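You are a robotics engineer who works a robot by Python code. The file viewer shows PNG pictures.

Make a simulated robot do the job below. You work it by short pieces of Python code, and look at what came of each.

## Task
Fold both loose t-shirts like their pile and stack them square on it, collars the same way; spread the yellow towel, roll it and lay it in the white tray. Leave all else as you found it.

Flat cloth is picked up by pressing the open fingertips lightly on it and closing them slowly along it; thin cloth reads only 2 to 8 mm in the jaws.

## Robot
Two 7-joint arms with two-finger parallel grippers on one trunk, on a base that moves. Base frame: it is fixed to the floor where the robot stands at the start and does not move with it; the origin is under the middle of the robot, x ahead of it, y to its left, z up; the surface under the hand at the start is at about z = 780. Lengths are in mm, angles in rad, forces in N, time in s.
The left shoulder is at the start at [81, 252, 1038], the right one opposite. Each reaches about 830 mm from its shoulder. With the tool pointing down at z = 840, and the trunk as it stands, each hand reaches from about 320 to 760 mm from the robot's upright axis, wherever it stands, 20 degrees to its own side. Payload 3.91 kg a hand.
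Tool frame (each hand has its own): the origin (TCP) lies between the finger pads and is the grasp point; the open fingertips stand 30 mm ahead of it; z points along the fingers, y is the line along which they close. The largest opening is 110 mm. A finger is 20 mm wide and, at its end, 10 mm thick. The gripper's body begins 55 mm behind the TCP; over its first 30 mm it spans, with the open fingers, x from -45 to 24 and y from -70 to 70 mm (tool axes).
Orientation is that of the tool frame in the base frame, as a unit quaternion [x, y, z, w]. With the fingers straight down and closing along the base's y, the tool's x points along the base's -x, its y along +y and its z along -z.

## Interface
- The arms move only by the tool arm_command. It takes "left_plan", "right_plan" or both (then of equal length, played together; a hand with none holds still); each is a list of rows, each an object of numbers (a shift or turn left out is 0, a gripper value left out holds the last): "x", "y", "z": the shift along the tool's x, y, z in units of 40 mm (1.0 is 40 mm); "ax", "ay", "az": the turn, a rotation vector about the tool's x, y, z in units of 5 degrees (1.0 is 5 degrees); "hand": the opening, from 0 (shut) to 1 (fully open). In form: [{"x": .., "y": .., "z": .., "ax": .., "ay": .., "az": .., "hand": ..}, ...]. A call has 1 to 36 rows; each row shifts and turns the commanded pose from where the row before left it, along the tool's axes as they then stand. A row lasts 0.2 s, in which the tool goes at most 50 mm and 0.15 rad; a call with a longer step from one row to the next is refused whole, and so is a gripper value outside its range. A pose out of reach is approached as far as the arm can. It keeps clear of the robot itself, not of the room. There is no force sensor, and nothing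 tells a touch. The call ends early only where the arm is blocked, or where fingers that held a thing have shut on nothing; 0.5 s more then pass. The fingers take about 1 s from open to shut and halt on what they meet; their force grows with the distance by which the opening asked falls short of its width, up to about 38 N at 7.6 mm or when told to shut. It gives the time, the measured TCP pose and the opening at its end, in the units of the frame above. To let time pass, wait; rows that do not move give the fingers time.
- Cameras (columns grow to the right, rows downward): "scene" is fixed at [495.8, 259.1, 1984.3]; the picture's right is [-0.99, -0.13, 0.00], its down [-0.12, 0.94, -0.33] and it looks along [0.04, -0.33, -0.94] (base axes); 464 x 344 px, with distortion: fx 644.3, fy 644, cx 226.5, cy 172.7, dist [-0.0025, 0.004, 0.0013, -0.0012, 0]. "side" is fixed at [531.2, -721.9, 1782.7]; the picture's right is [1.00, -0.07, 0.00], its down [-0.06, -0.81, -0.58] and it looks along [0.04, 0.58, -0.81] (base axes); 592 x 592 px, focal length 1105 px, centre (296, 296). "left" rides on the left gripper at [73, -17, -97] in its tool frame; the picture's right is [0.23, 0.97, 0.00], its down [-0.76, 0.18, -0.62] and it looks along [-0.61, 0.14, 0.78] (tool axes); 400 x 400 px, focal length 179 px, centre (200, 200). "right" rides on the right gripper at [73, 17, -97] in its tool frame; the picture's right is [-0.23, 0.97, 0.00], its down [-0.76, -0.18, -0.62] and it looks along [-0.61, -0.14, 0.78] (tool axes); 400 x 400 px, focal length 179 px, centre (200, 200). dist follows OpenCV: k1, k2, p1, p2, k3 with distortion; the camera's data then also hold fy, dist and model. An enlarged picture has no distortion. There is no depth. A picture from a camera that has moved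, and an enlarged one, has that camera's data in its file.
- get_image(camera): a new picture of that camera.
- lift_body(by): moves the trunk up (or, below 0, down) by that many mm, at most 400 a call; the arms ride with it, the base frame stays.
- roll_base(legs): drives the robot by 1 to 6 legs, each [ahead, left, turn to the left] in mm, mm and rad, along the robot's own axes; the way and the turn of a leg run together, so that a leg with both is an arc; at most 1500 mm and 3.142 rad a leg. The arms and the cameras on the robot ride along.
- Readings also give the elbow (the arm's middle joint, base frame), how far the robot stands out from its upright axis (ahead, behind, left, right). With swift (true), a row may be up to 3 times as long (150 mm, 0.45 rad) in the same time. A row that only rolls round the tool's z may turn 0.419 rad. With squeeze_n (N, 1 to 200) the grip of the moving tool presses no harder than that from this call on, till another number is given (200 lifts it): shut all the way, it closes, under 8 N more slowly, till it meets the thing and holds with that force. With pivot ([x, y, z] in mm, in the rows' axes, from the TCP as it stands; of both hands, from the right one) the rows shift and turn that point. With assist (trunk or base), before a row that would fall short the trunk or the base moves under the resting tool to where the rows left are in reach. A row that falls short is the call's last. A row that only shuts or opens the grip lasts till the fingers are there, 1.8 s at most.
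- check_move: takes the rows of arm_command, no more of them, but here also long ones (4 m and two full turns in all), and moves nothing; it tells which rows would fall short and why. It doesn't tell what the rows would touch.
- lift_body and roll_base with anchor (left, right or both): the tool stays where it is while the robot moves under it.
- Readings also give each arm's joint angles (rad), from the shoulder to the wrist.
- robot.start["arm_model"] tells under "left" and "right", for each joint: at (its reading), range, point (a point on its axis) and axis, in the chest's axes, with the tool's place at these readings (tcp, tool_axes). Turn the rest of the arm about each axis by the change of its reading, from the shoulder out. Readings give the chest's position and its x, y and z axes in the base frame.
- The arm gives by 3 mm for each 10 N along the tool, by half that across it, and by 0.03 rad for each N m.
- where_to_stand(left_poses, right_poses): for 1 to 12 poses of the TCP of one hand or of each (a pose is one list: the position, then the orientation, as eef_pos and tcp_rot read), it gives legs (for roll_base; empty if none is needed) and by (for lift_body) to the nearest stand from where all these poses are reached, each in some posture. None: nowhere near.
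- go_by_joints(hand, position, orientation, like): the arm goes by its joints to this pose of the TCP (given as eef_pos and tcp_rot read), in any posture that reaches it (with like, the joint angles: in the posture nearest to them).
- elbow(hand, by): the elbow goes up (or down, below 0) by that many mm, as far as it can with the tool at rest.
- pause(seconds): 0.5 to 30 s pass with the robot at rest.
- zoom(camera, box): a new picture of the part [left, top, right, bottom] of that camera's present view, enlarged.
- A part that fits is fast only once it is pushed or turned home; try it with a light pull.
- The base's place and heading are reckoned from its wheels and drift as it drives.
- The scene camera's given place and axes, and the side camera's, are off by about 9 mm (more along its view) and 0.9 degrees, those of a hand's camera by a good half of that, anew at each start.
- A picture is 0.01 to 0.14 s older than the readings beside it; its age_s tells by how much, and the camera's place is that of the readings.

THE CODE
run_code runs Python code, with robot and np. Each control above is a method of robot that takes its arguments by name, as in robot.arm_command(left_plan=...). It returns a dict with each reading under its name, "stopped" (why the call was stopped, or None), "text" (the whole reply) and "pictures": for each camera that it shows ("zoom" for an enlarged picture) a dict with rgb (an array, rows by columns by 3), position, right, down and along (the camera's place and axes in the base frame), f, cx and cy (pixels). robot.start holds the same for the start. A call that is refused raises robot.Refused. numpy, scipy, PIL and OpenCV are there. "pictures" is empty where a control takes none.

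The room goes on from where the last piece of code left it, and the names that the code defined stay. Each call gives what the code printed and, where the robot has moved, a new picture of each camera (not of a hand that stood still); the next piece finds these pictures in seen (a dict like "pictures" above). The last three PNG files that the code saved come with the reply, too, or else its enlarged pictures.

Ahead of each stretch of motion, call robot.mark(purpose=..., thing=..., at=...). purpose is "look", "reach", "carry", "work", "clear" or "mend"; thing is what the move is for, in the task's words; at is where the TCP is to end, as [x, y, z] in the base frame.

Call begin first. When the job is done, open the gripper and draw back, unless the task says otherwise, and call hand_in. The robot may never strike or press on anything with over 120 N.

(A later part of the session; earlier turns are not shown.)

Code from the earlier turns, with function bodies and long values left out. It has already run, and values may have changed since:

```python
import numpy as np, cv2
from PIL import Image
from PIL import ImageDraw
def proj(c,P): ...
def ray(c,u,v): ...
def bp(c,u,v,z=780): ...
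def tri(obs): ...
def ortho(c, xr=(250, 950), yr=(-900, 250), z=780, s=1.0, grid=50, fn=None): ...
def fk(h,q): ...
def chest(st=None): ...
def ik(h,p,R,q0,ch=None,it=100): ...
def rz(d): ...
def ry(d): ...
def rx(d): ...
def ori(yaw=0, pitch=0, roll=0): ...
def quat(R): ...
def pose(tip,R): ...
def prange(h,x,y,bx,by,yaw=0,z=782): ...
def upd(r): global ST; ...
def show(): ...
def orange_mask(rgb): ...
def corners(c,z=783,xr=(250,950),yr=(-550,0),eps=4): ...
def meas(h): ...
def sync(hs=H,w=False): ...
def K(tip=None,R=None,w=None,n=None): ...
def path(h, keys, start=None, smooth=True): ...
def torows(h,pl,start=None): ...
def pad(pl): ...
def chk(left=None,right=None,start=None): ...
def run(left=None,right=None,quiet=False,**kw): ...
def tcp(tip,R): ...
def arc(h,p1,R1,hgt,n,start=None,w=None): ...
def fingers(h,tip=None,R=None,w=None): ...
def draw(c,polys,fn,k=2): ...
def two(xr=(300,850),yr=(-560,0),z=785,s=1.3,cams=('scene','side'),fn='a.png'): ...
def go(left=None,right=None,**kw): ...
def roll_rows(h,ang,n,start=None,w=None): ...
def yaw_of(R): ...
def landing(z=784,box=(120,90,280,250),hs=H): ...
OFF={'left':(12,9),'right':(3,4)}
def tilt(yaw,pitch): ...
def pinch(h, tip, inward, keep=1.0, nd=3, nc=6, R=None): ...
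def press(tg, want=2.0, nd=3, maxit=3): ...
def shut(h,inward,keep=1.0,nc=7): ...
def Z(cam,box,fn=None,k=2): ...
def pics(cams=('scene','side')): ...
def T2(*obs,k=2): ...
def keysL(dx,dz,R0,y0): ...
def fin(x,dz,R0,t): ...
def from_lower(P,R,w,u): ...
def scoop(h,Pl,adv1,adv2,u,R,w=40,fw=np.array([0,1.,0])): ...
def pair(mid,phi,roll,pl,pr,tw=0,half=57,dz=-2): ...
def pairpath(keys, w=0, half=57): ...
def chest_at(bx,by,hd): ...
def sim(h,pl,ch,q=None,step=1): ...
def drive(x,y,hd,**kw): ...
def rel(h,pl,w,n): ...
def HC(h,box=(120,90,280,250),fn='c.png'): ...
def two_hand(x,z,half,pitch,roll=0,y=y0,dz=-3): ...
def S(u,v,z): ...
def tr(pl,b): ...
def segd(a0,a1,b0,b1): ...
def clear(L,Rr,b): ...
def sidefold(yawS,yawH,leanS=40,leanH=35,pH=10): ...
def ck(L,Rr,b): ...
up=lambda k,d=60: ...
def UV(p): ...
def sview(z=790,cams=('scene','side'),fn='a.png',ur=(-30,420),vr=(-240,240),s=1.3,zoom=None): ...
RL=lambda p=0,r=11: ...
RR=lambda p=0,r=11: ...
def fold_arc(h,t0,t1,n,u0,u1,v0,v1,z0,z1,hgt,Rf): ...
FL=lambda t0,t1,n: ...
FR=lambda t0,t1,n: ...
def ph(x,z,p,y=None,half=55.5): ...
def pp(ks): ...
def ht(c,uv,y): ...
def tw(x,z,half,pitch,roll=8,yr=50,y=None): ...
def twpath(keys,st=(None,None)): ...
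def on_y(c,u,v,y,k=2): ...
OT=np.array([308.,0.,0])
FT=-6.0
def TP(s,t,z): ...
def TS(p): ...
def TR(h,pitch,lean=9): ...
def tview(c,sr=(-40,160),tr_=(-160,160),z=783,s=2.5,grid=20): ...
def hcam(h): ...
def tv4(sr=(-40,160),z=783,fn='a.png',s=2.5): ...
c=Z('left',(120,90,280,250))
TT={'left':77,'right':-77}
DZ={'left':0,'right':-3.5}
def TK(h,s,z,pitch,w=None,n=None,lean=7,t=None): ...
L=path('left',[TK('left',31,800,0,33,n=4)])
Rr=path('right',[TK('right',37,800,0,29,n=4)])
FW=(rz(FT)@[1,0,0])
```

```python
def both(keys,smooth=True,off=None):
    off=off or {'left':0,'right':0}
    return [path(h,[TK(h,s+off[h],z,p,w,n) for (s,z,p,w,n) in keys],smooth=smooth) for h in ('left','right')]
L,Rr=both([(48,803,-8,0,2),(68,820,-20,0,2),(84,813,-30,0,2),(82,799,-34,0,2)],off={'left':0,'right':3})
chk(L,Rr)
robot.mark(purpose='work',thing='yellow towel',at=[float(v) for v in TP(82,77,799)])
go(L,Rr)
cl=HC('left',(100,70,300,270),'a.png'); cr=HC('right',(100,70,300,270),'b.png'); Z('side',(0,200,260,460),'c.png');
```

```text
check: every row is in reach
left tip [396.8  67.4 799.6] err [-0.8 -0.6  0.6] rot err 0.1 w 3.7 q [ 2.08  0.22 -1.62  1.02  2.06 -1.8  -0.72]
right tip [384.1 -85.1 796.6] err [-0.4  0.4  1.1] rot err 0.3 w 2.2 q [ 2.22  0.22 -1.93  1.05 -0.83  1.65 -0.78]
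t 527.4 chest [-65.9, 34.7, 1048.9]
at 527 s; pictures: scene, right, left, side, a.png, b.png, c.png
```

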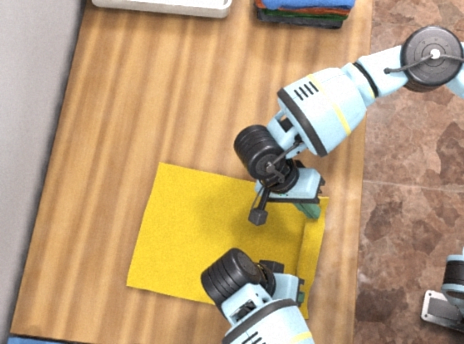

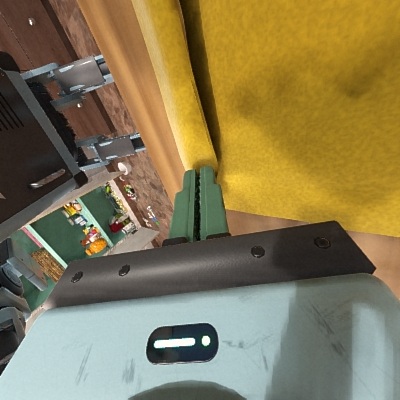

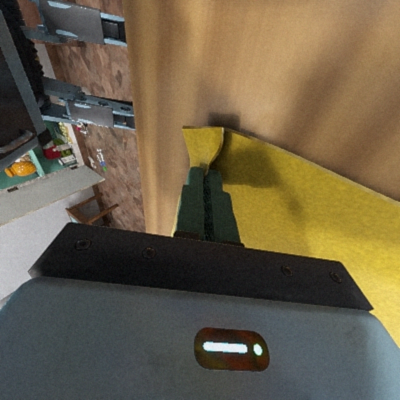

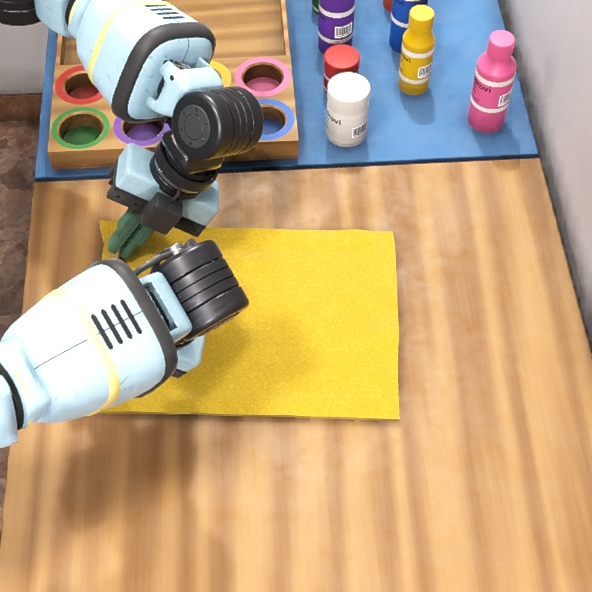

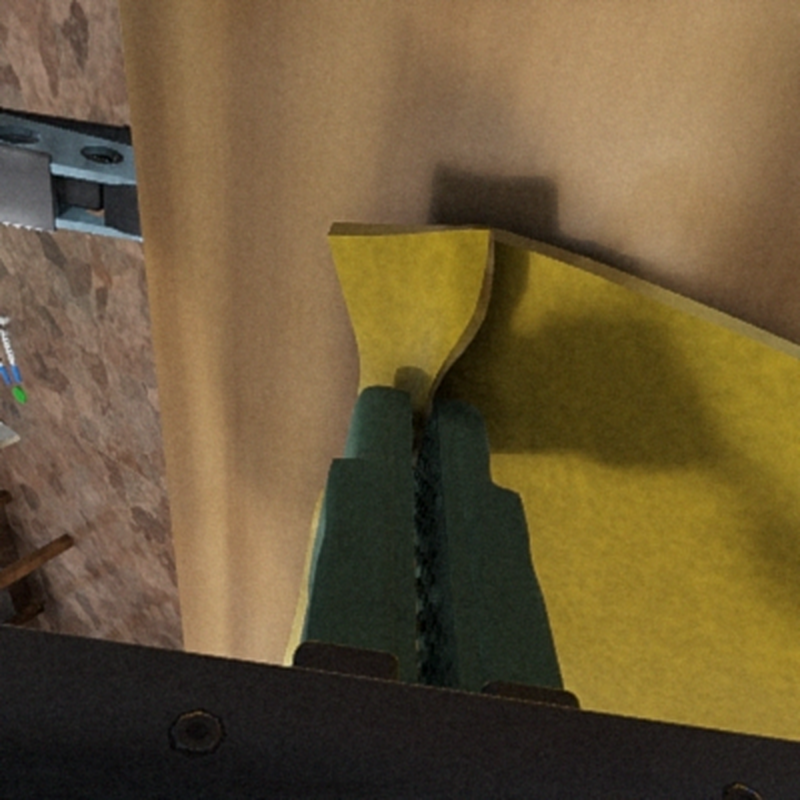

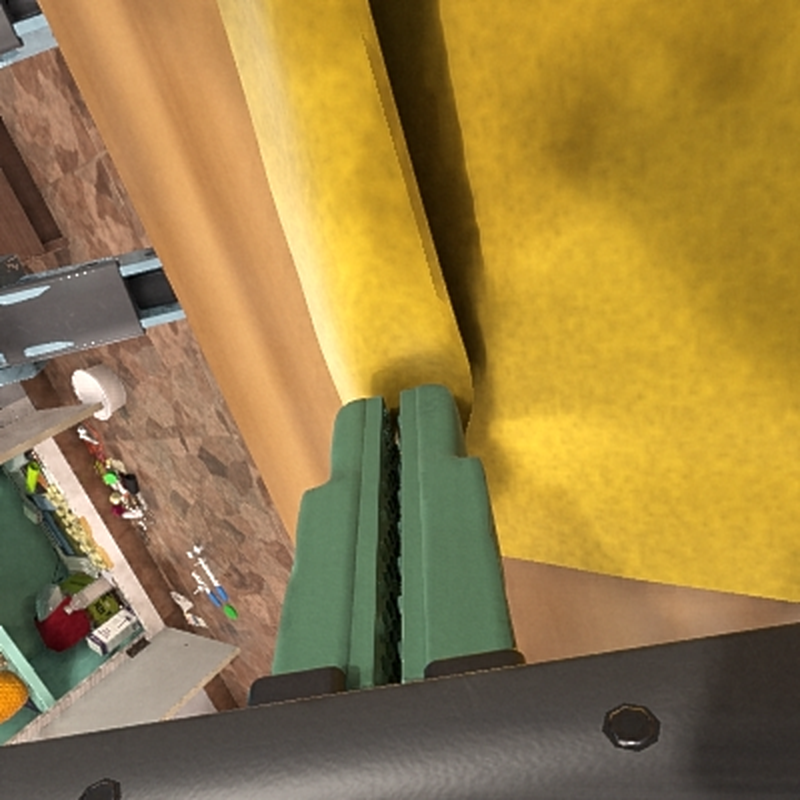

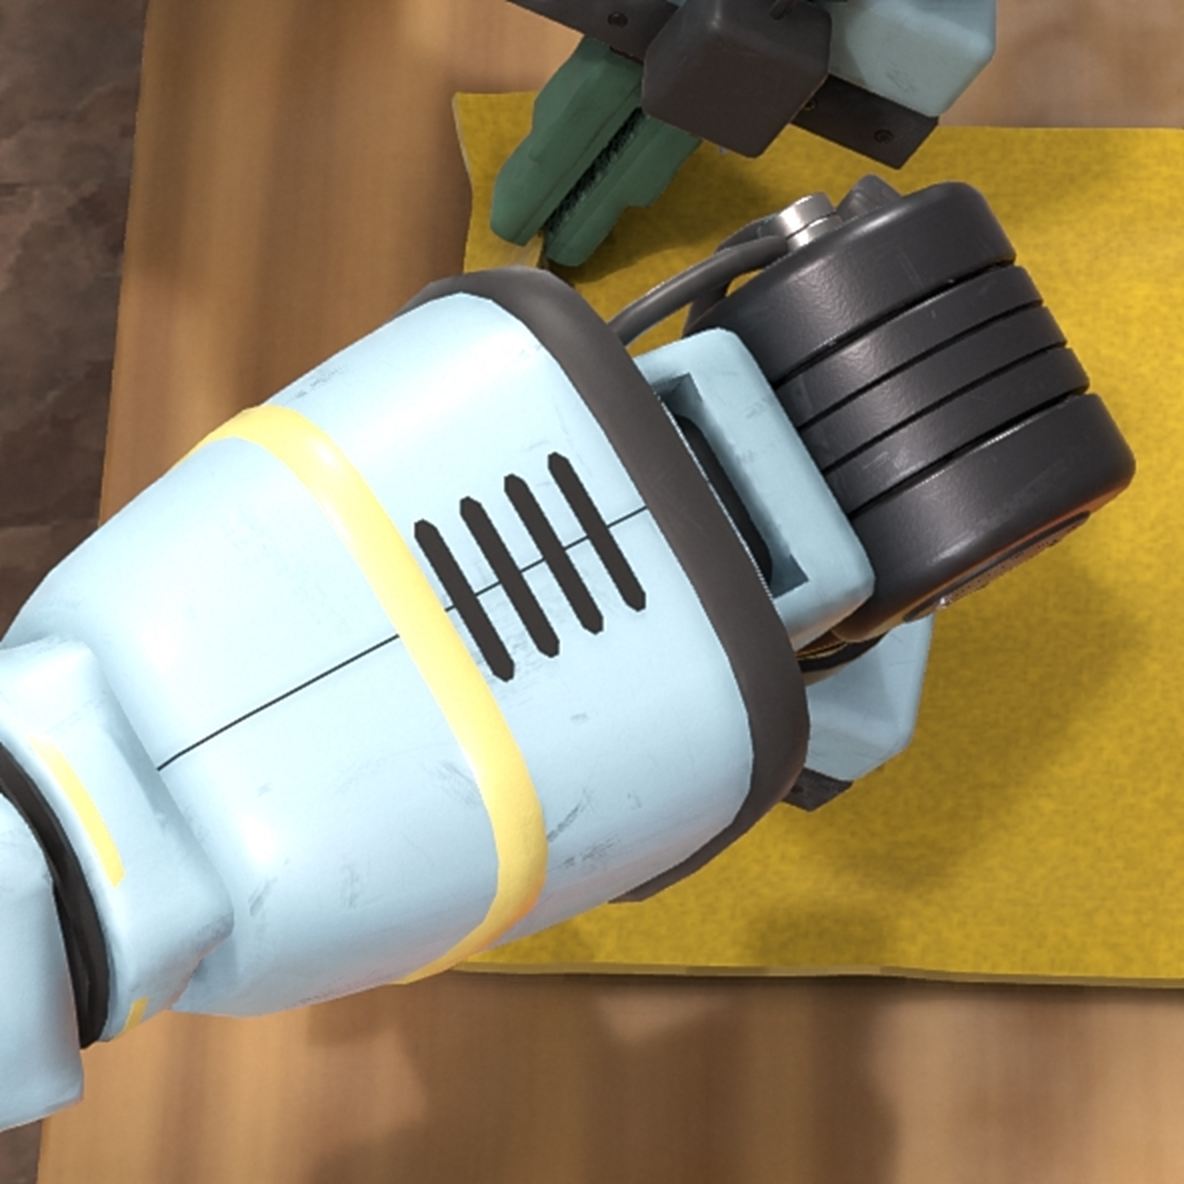

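```python
Z('scene',(260,180,370,335),'a.png'); cr=HC('right',(110,0,270,200),'b.png'); cl=HC('left',(150,100,250,200),'c.png')
```

```text
at 527 s; pictures: a.png, b.png, c.png
```

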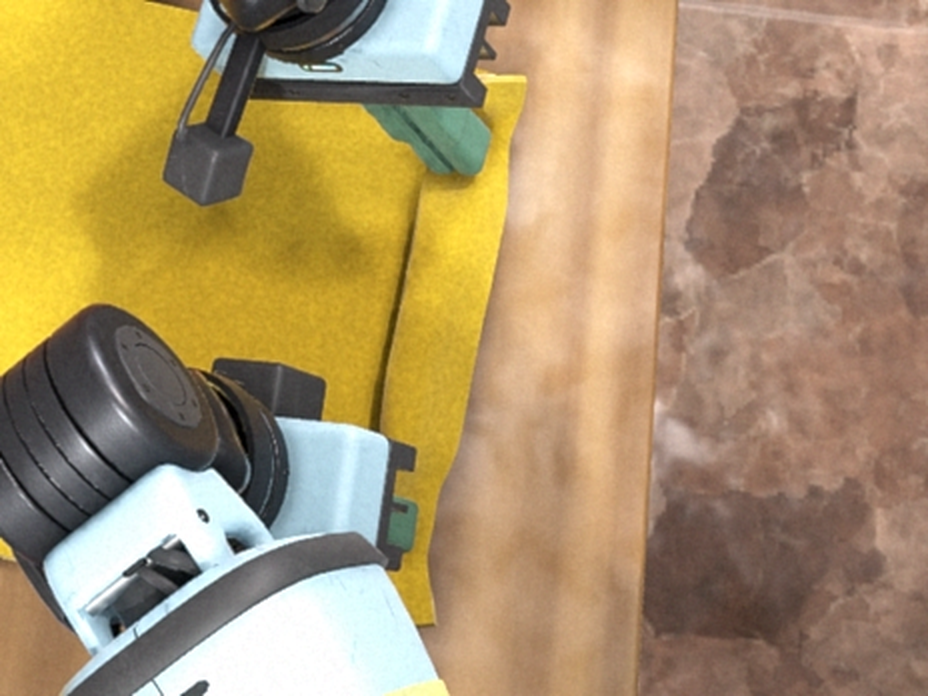

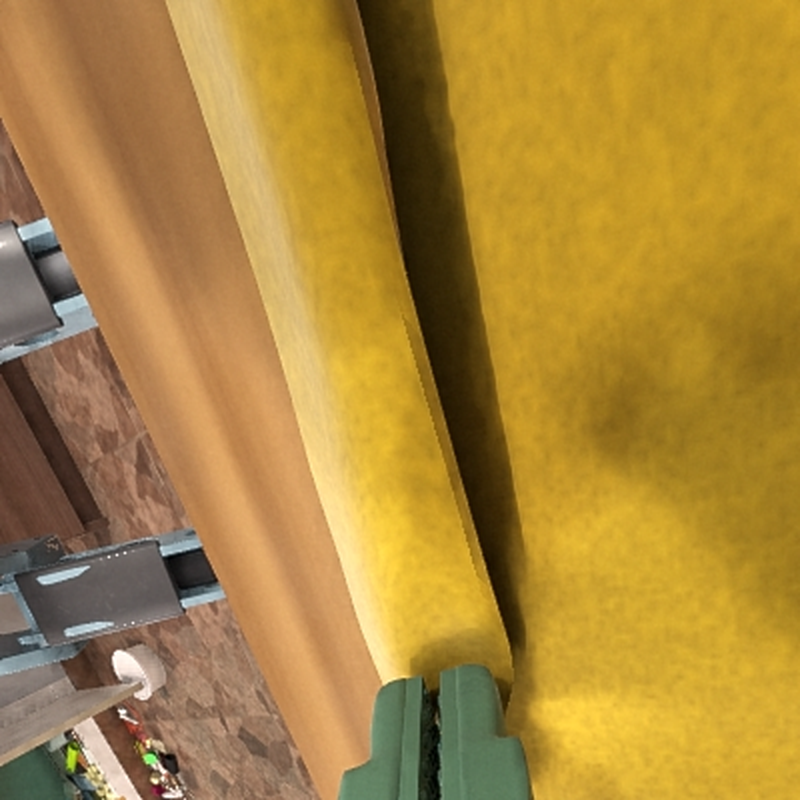

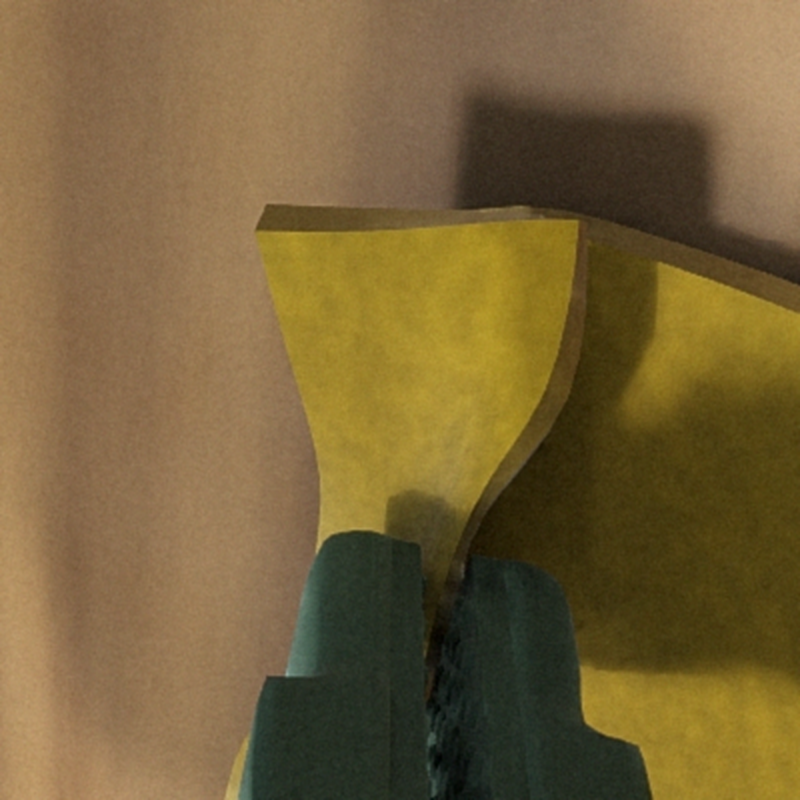

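```python
L,Rr=both([(84,795,-34,0,1),(77,801,-34,24,4),(78,822,-24,34,2),(62,838,6,42,4),(46,826,36,42,4)],off={'left':0,'right':3})
chk(L,Rr)
robot.mark(purpose='work',thing='yellow towel',at=[float(v) for v in TP(46,77,826)])
go(L,Rr)
cl=HC('left',(100,50,300,250),'b.png'); Z('side',(0,200,260,460),'c.png'); tv4((0,180),790)
```

```text
check: every row is in reach
left tip [360.9  71.6 826. ] err [-0.9 -0.2 -0. ] rot err 0.3 w 42.5 q [ 2.25  0.57 -1.8   2.3   0.86 -1.39  0.22]
right tip [347.9 -81.4 823.1] err [-0.8  0.3  0.6] rot err 0.2 w 42.5 q [ 2.54  0.47 -2.1   2.3  -2.24  1.18  0.45]
t 530.9 chest [-66.0, 34.9, 1049.3]
at 531 s; pictures: scene, right, left, side, b.png, c.png, a.png
```

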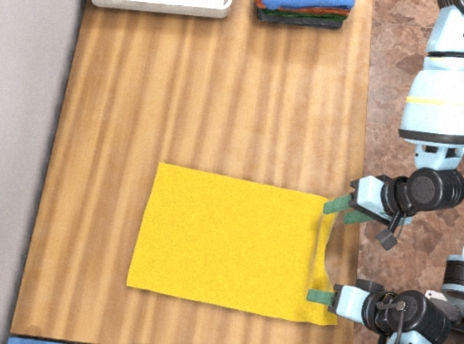

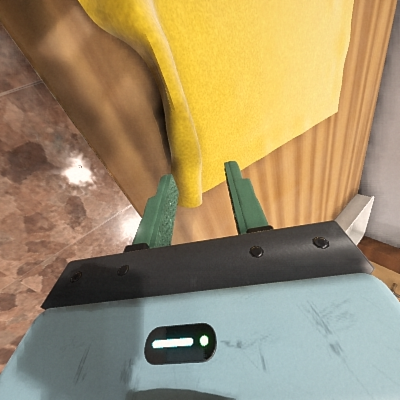

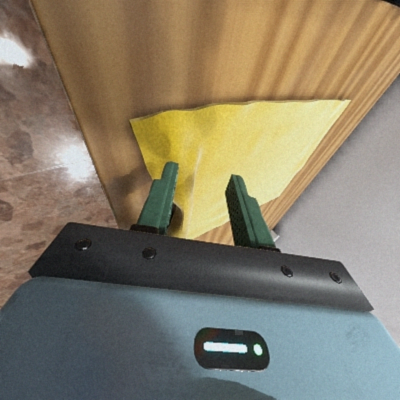

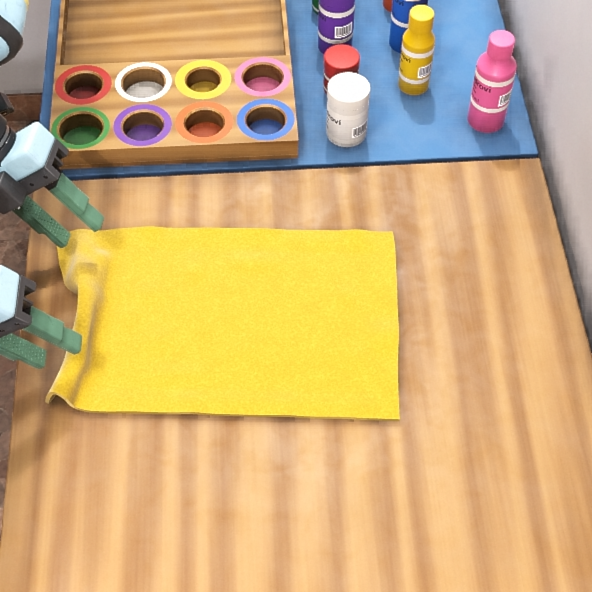

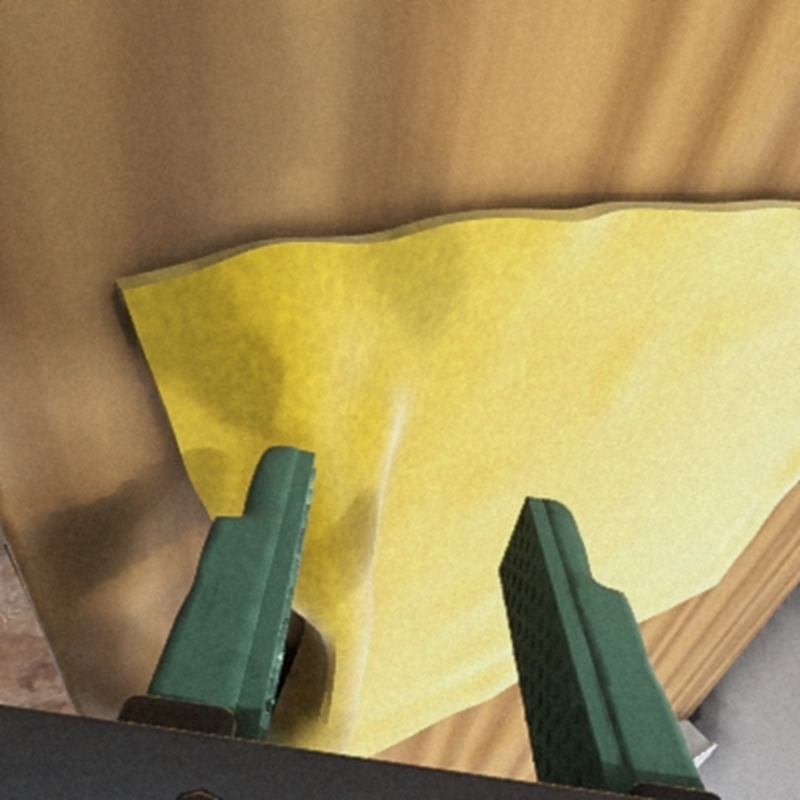

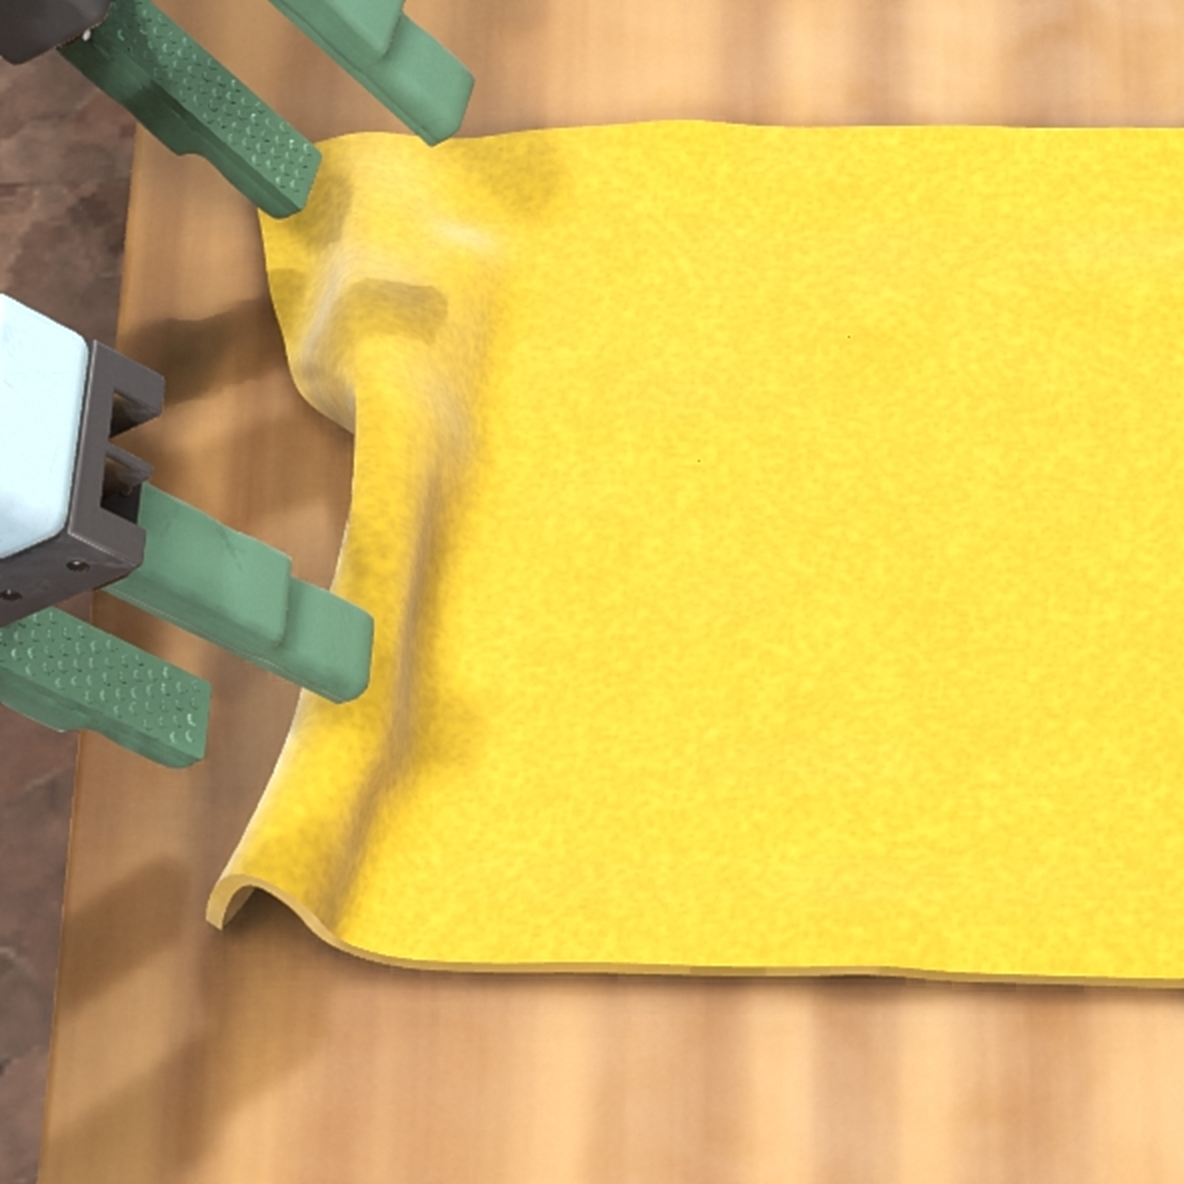

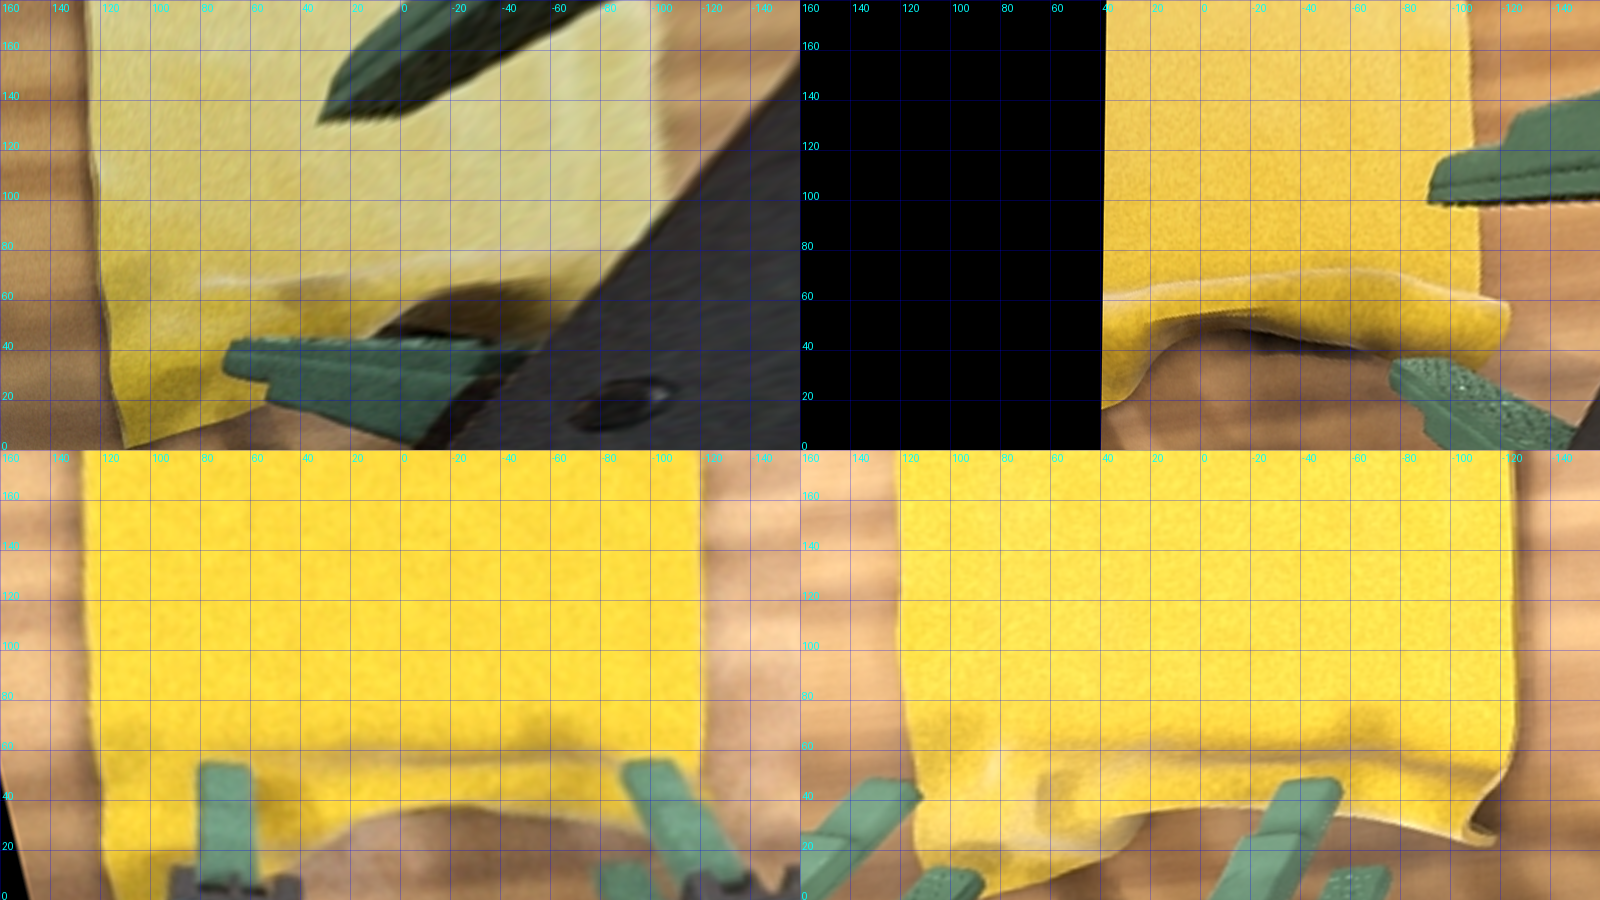

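```python
robot.mark(purpose='mend',thing='yellow towel',at=[float(v) for v in TP(42,77,812)])
L=path('left',[TK('left',42,814,0,38,n=5,t=80)]); Rr=path('right',[TK('right',53,816,0,38,n=5,t=-80)])
go(L,Rr)
for h,fn in (('left','b.png'),('right','c.png')):
    c=HC(h,(100,60,300,260)); p=meas(h)[0]
    draw(c,[(f,'cyan') for f in fingers(h)]+[(f,'red') for f in fingers(h,[p[0],p[1],785+DZ[h]])],fn)
tv4((-20,140),783)
```

```text
left tip [357.   75.4 813.4] err [-1.1  0.2 -0.6] rot err 0.4 w 39.2 q [ 2.23  0.53 -1.68  1.87  1.65 -1.37 -0.26]
right tip [351.7 -84.9 812.4] err [-0.7  0.2 -0.1] rot err 0.4 w 39.6 q [ 2.47  0.48 -1.98  1.85 -1.32  1.14 -0.29]
t 532.3 chest [-65.8, 34.8, 1049.0]
at 532 s; pictures: scene, right, left, side, b.png, c.png, a.png
```

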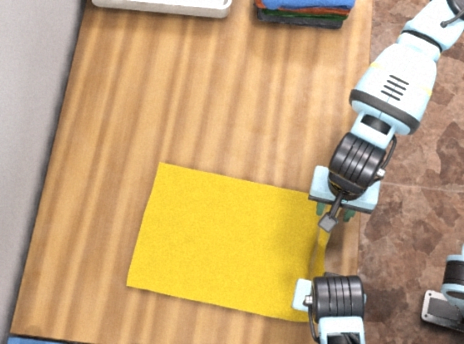

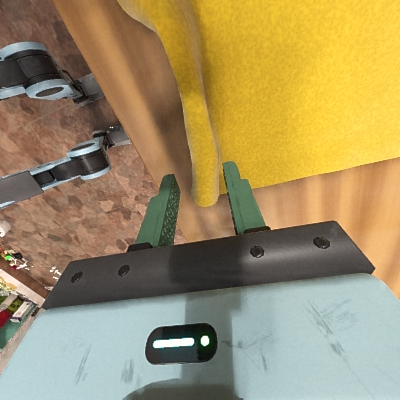

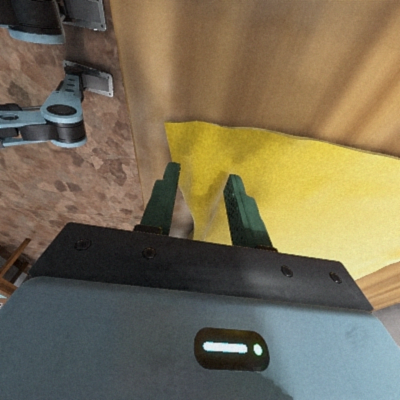

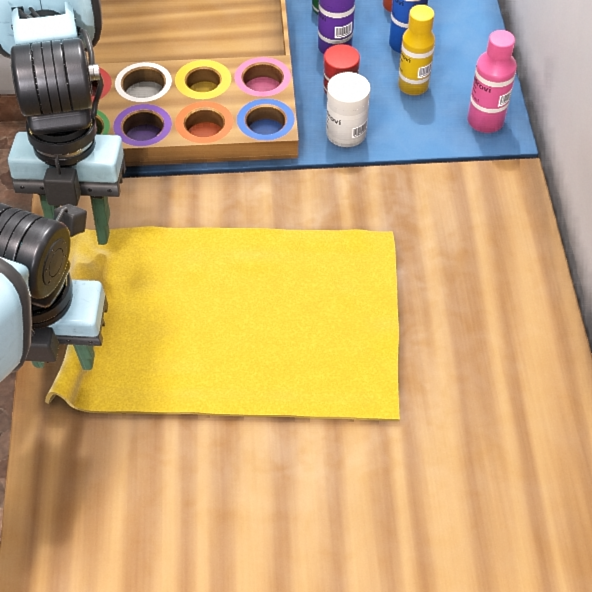

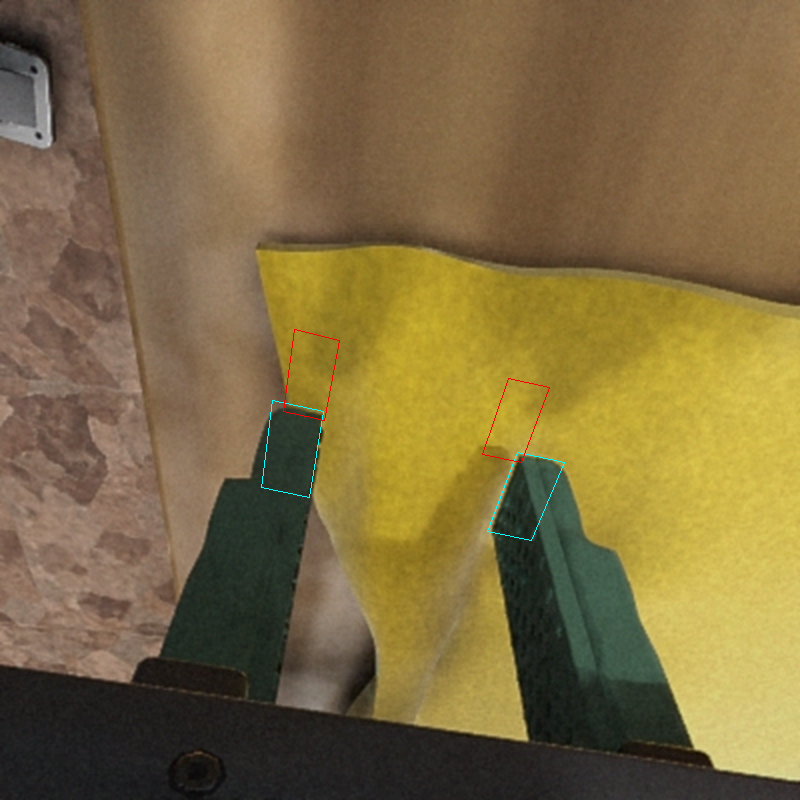

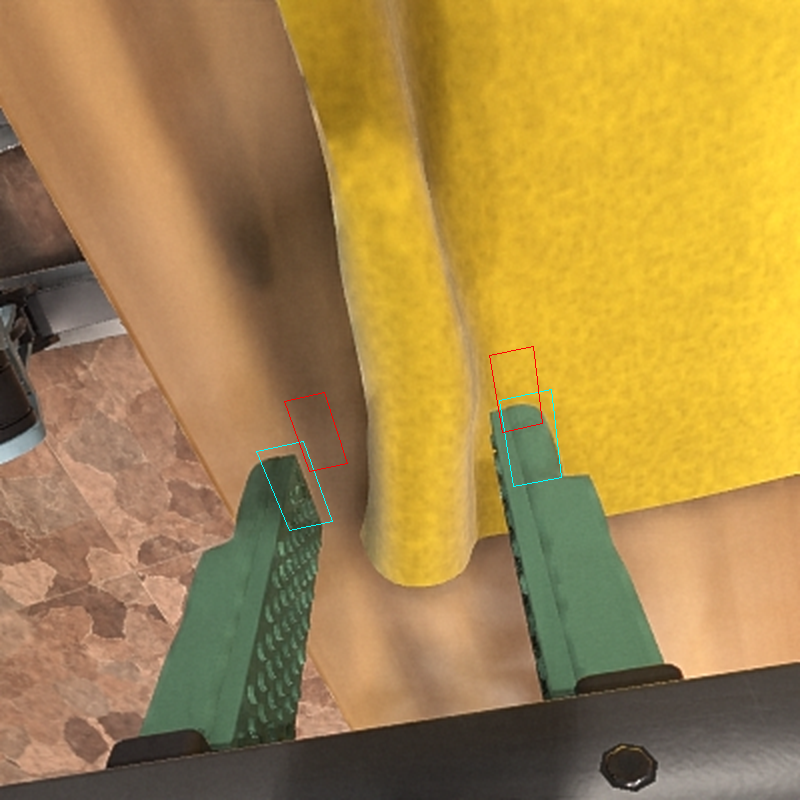

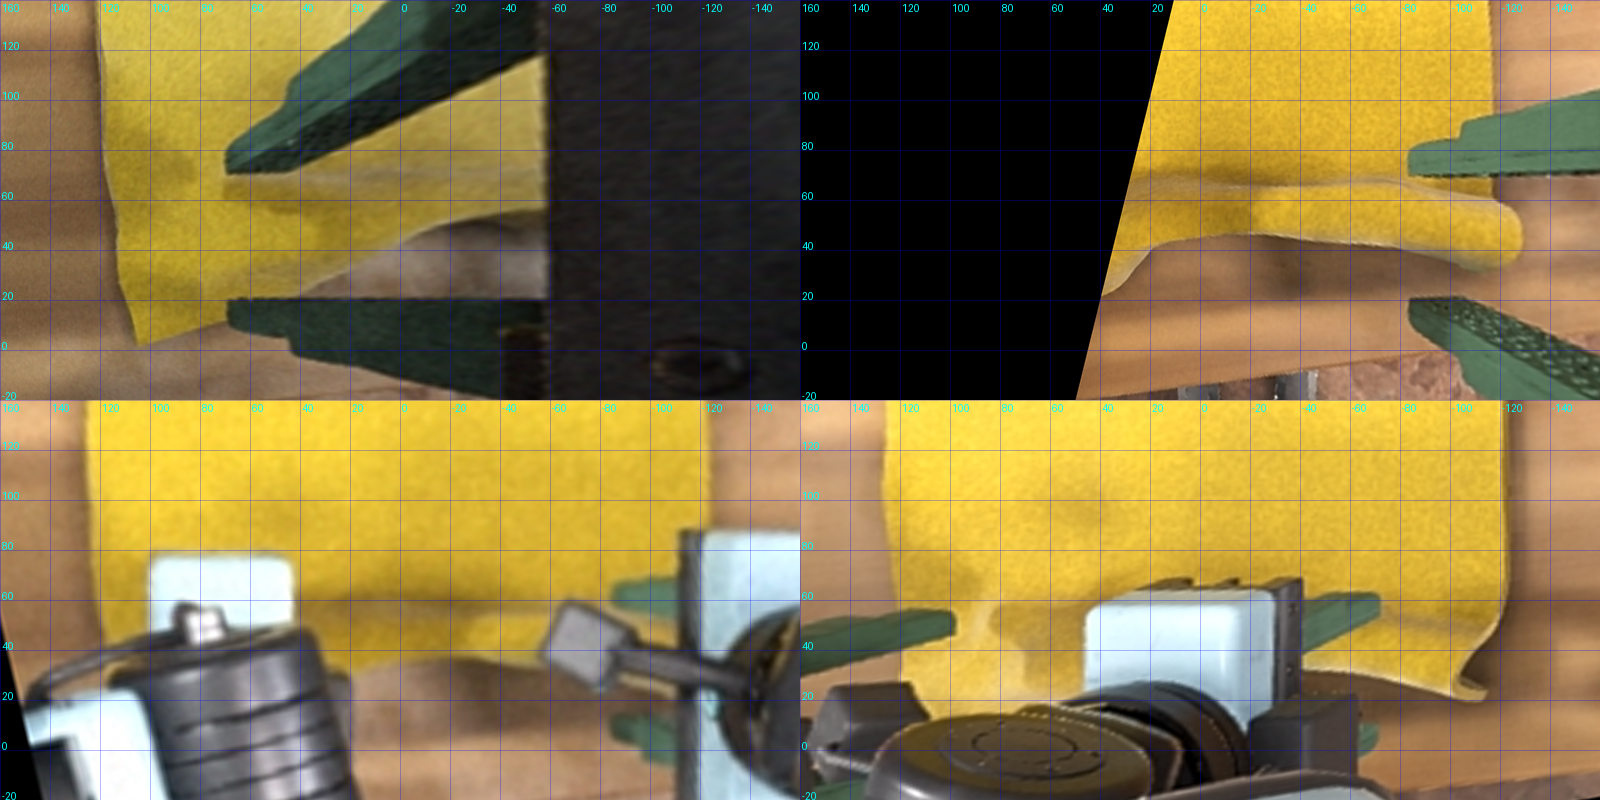

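```python
TT={'left':80,'right':-80}
robot.mark(purpose='reach',thing='yellow towel',at=[float(v) for v in TP(37,80,784)])
L=path('left',[TK('left',36,783.3,0,38,n=4)]); Rr=path('right',[TK('right',55,788.5,0,38,n=4)])
go(L,Rr)
run(shut('left',FW[:2],keep=0.8,nc=6),shut('right',FW[:2],keep=0.2,nc=6))
cl=HC('left',(100,70,300,270),'a.png'); cr=HC('right',(100,70,300,270),'b.png'); Z('side',(0,200,260,460),'c.png')
print(TS(meas('left')[0]),TS(meas('right')[0]))
```

```text
left tip [352.1  75.7 784.8] err [-0.1 -0.1  1.5] rot err 0.3 w 36.6 q [ 2.18  0.54 -1.7   1.89  1.58 -1.33 -0.24]
right tip [353.7 -84.9 785.2] err [-0.7  0.4  0.2] rot err 0.3 w 39.6 q [ 2.43  0.46 -2.02  1.83 -1.37  1.08 -0.28]
t 533.6 chest [-66.3, 34.6, 1050.4]
left tip [364.1  74.5 784.6] err [-1.5  0.1  1.3] rot err 0.2 w 5.9 q [ 2.18  0.52 -1.72  1.84  1.59 -1.32 -0.28]
right tip [356.6 -85.3 785.1] err [-1.1  0.4  0.1] rot err 0.3 w 5.2 q [ 2.42  0.46 -2.02  1.82 -1.36  1.09 -0.3 ]
t 535.4 chest [-66.7, 34.8, 1051.2]
[ 48.1  79.9 784.6] [ 57.2 -79.7 785.1]
at 535 s; pictures: scene, right, left, side, a.png, b.png, c.png
```

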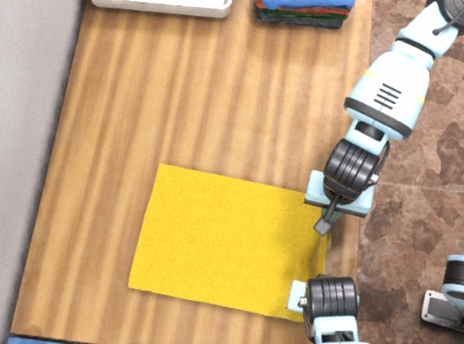

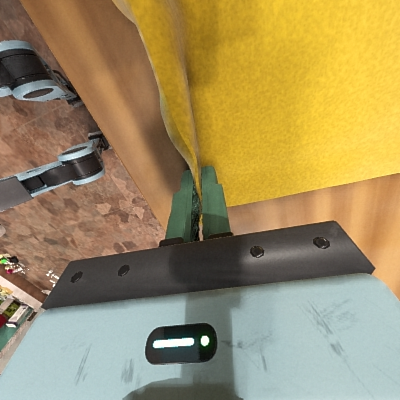

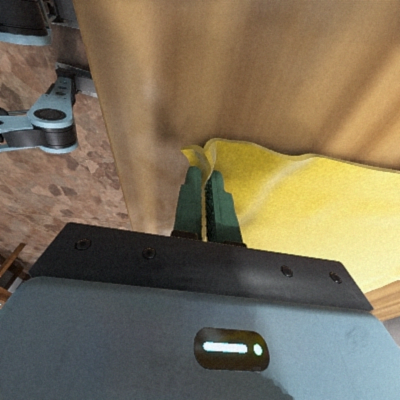

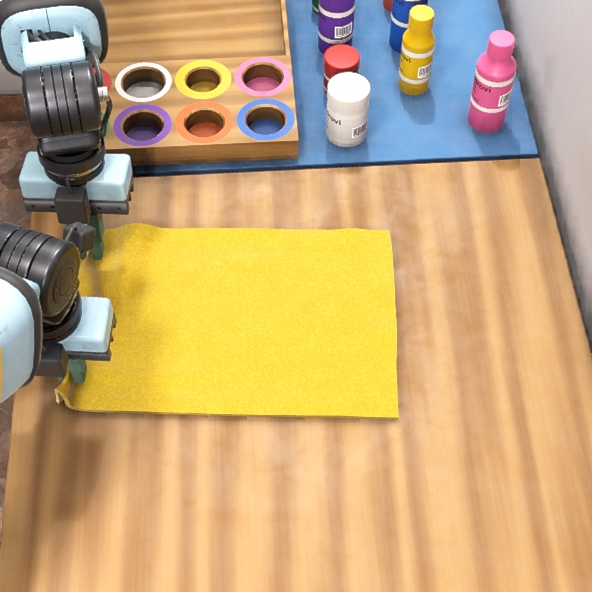

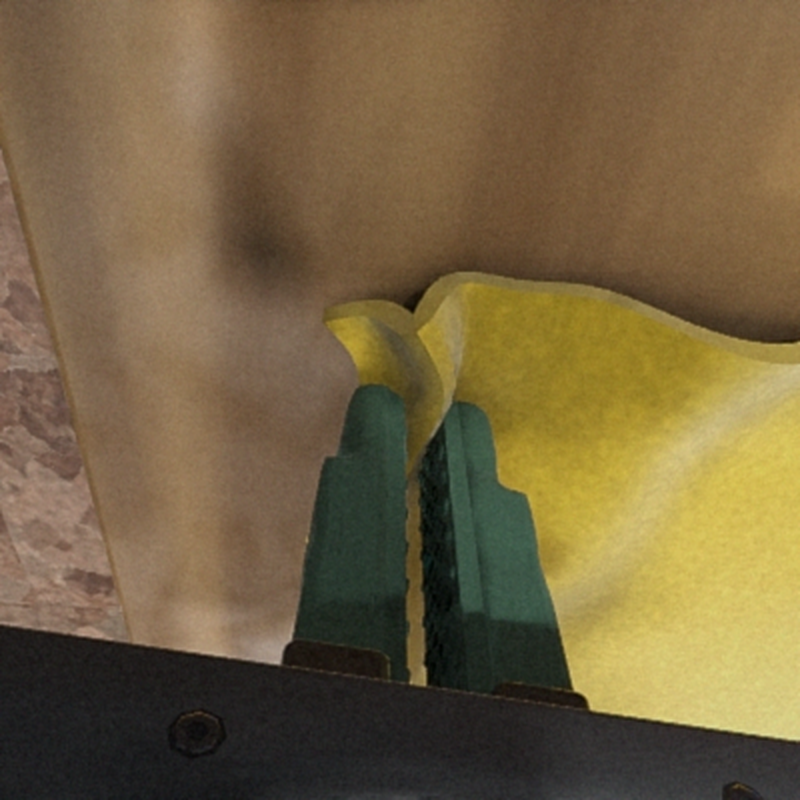

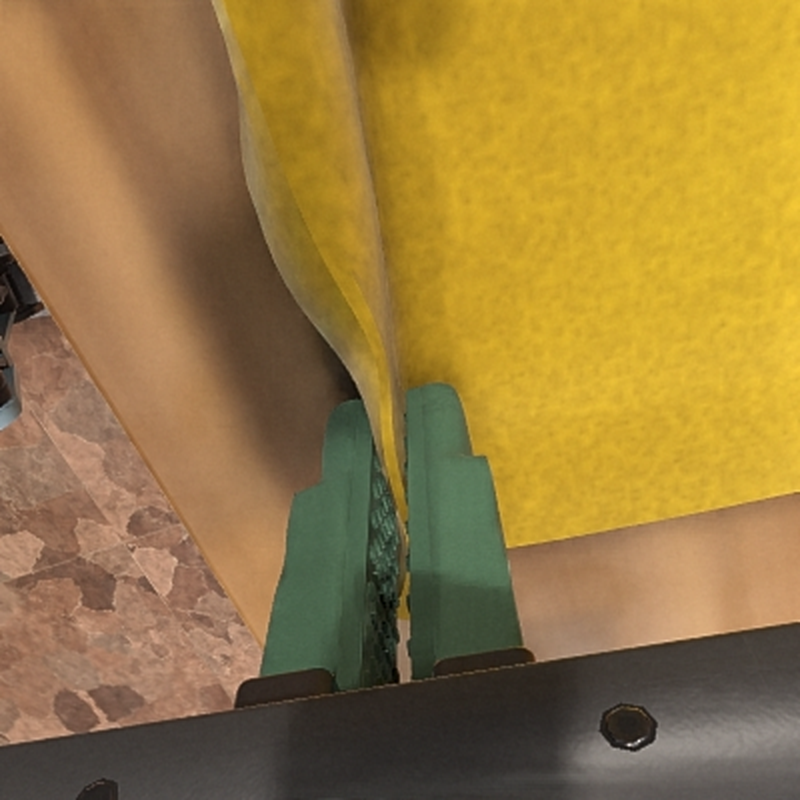

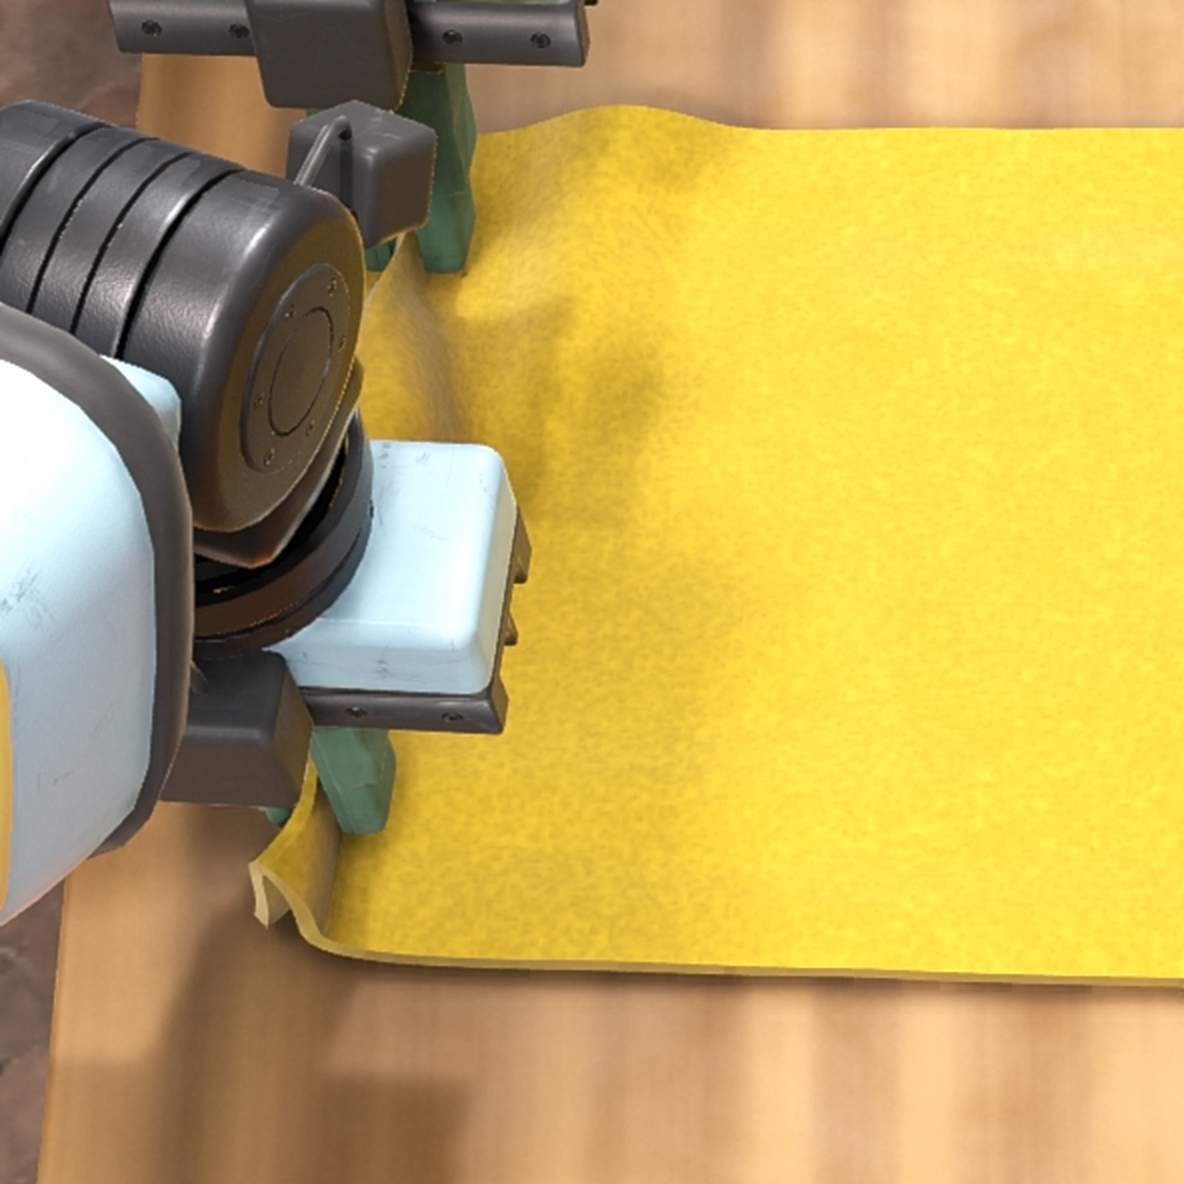

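```python
L,Rr=both([(38,808,0,0,2),(29,834,-6,0,3),(52,832,-18,0,2),(76,814,-30,0,3),(82,797,-36,0,2)],off={'left':0,'right':2})
chk(L,Rr)
robot.mark(purpose='work',thing='yellow towel',at=[float(v) for v in TP(82,80,797)])
go(L,Rr)
cl=HC('left',(100,70,300,270),'b.png'); cr=HC('right',(100,30,300,230),'c.png'); tv4((0,180),790)
```

```text
check: every row is in reach
left tip [397.4  70.8 797.3] err [-0.5 -0.2  0.3] rot err 0.3 w 5.5 q [ 2.08  0.21 -1.64  0.98  2.08 -1.82 -0.74]
right tip [382.7 -88.3 793.8] err [-0.4  0.   0.3] rot err 0.4 w 4.8 q [ 2.2   0.22 -1.91  1.01 -0.83  1.69 -0.79]
t 538.2 chest [-65.5, 34.5, 1047.3]
at 538 s; pictures: scene, right, left, side, b.png, c.png, a.png
```

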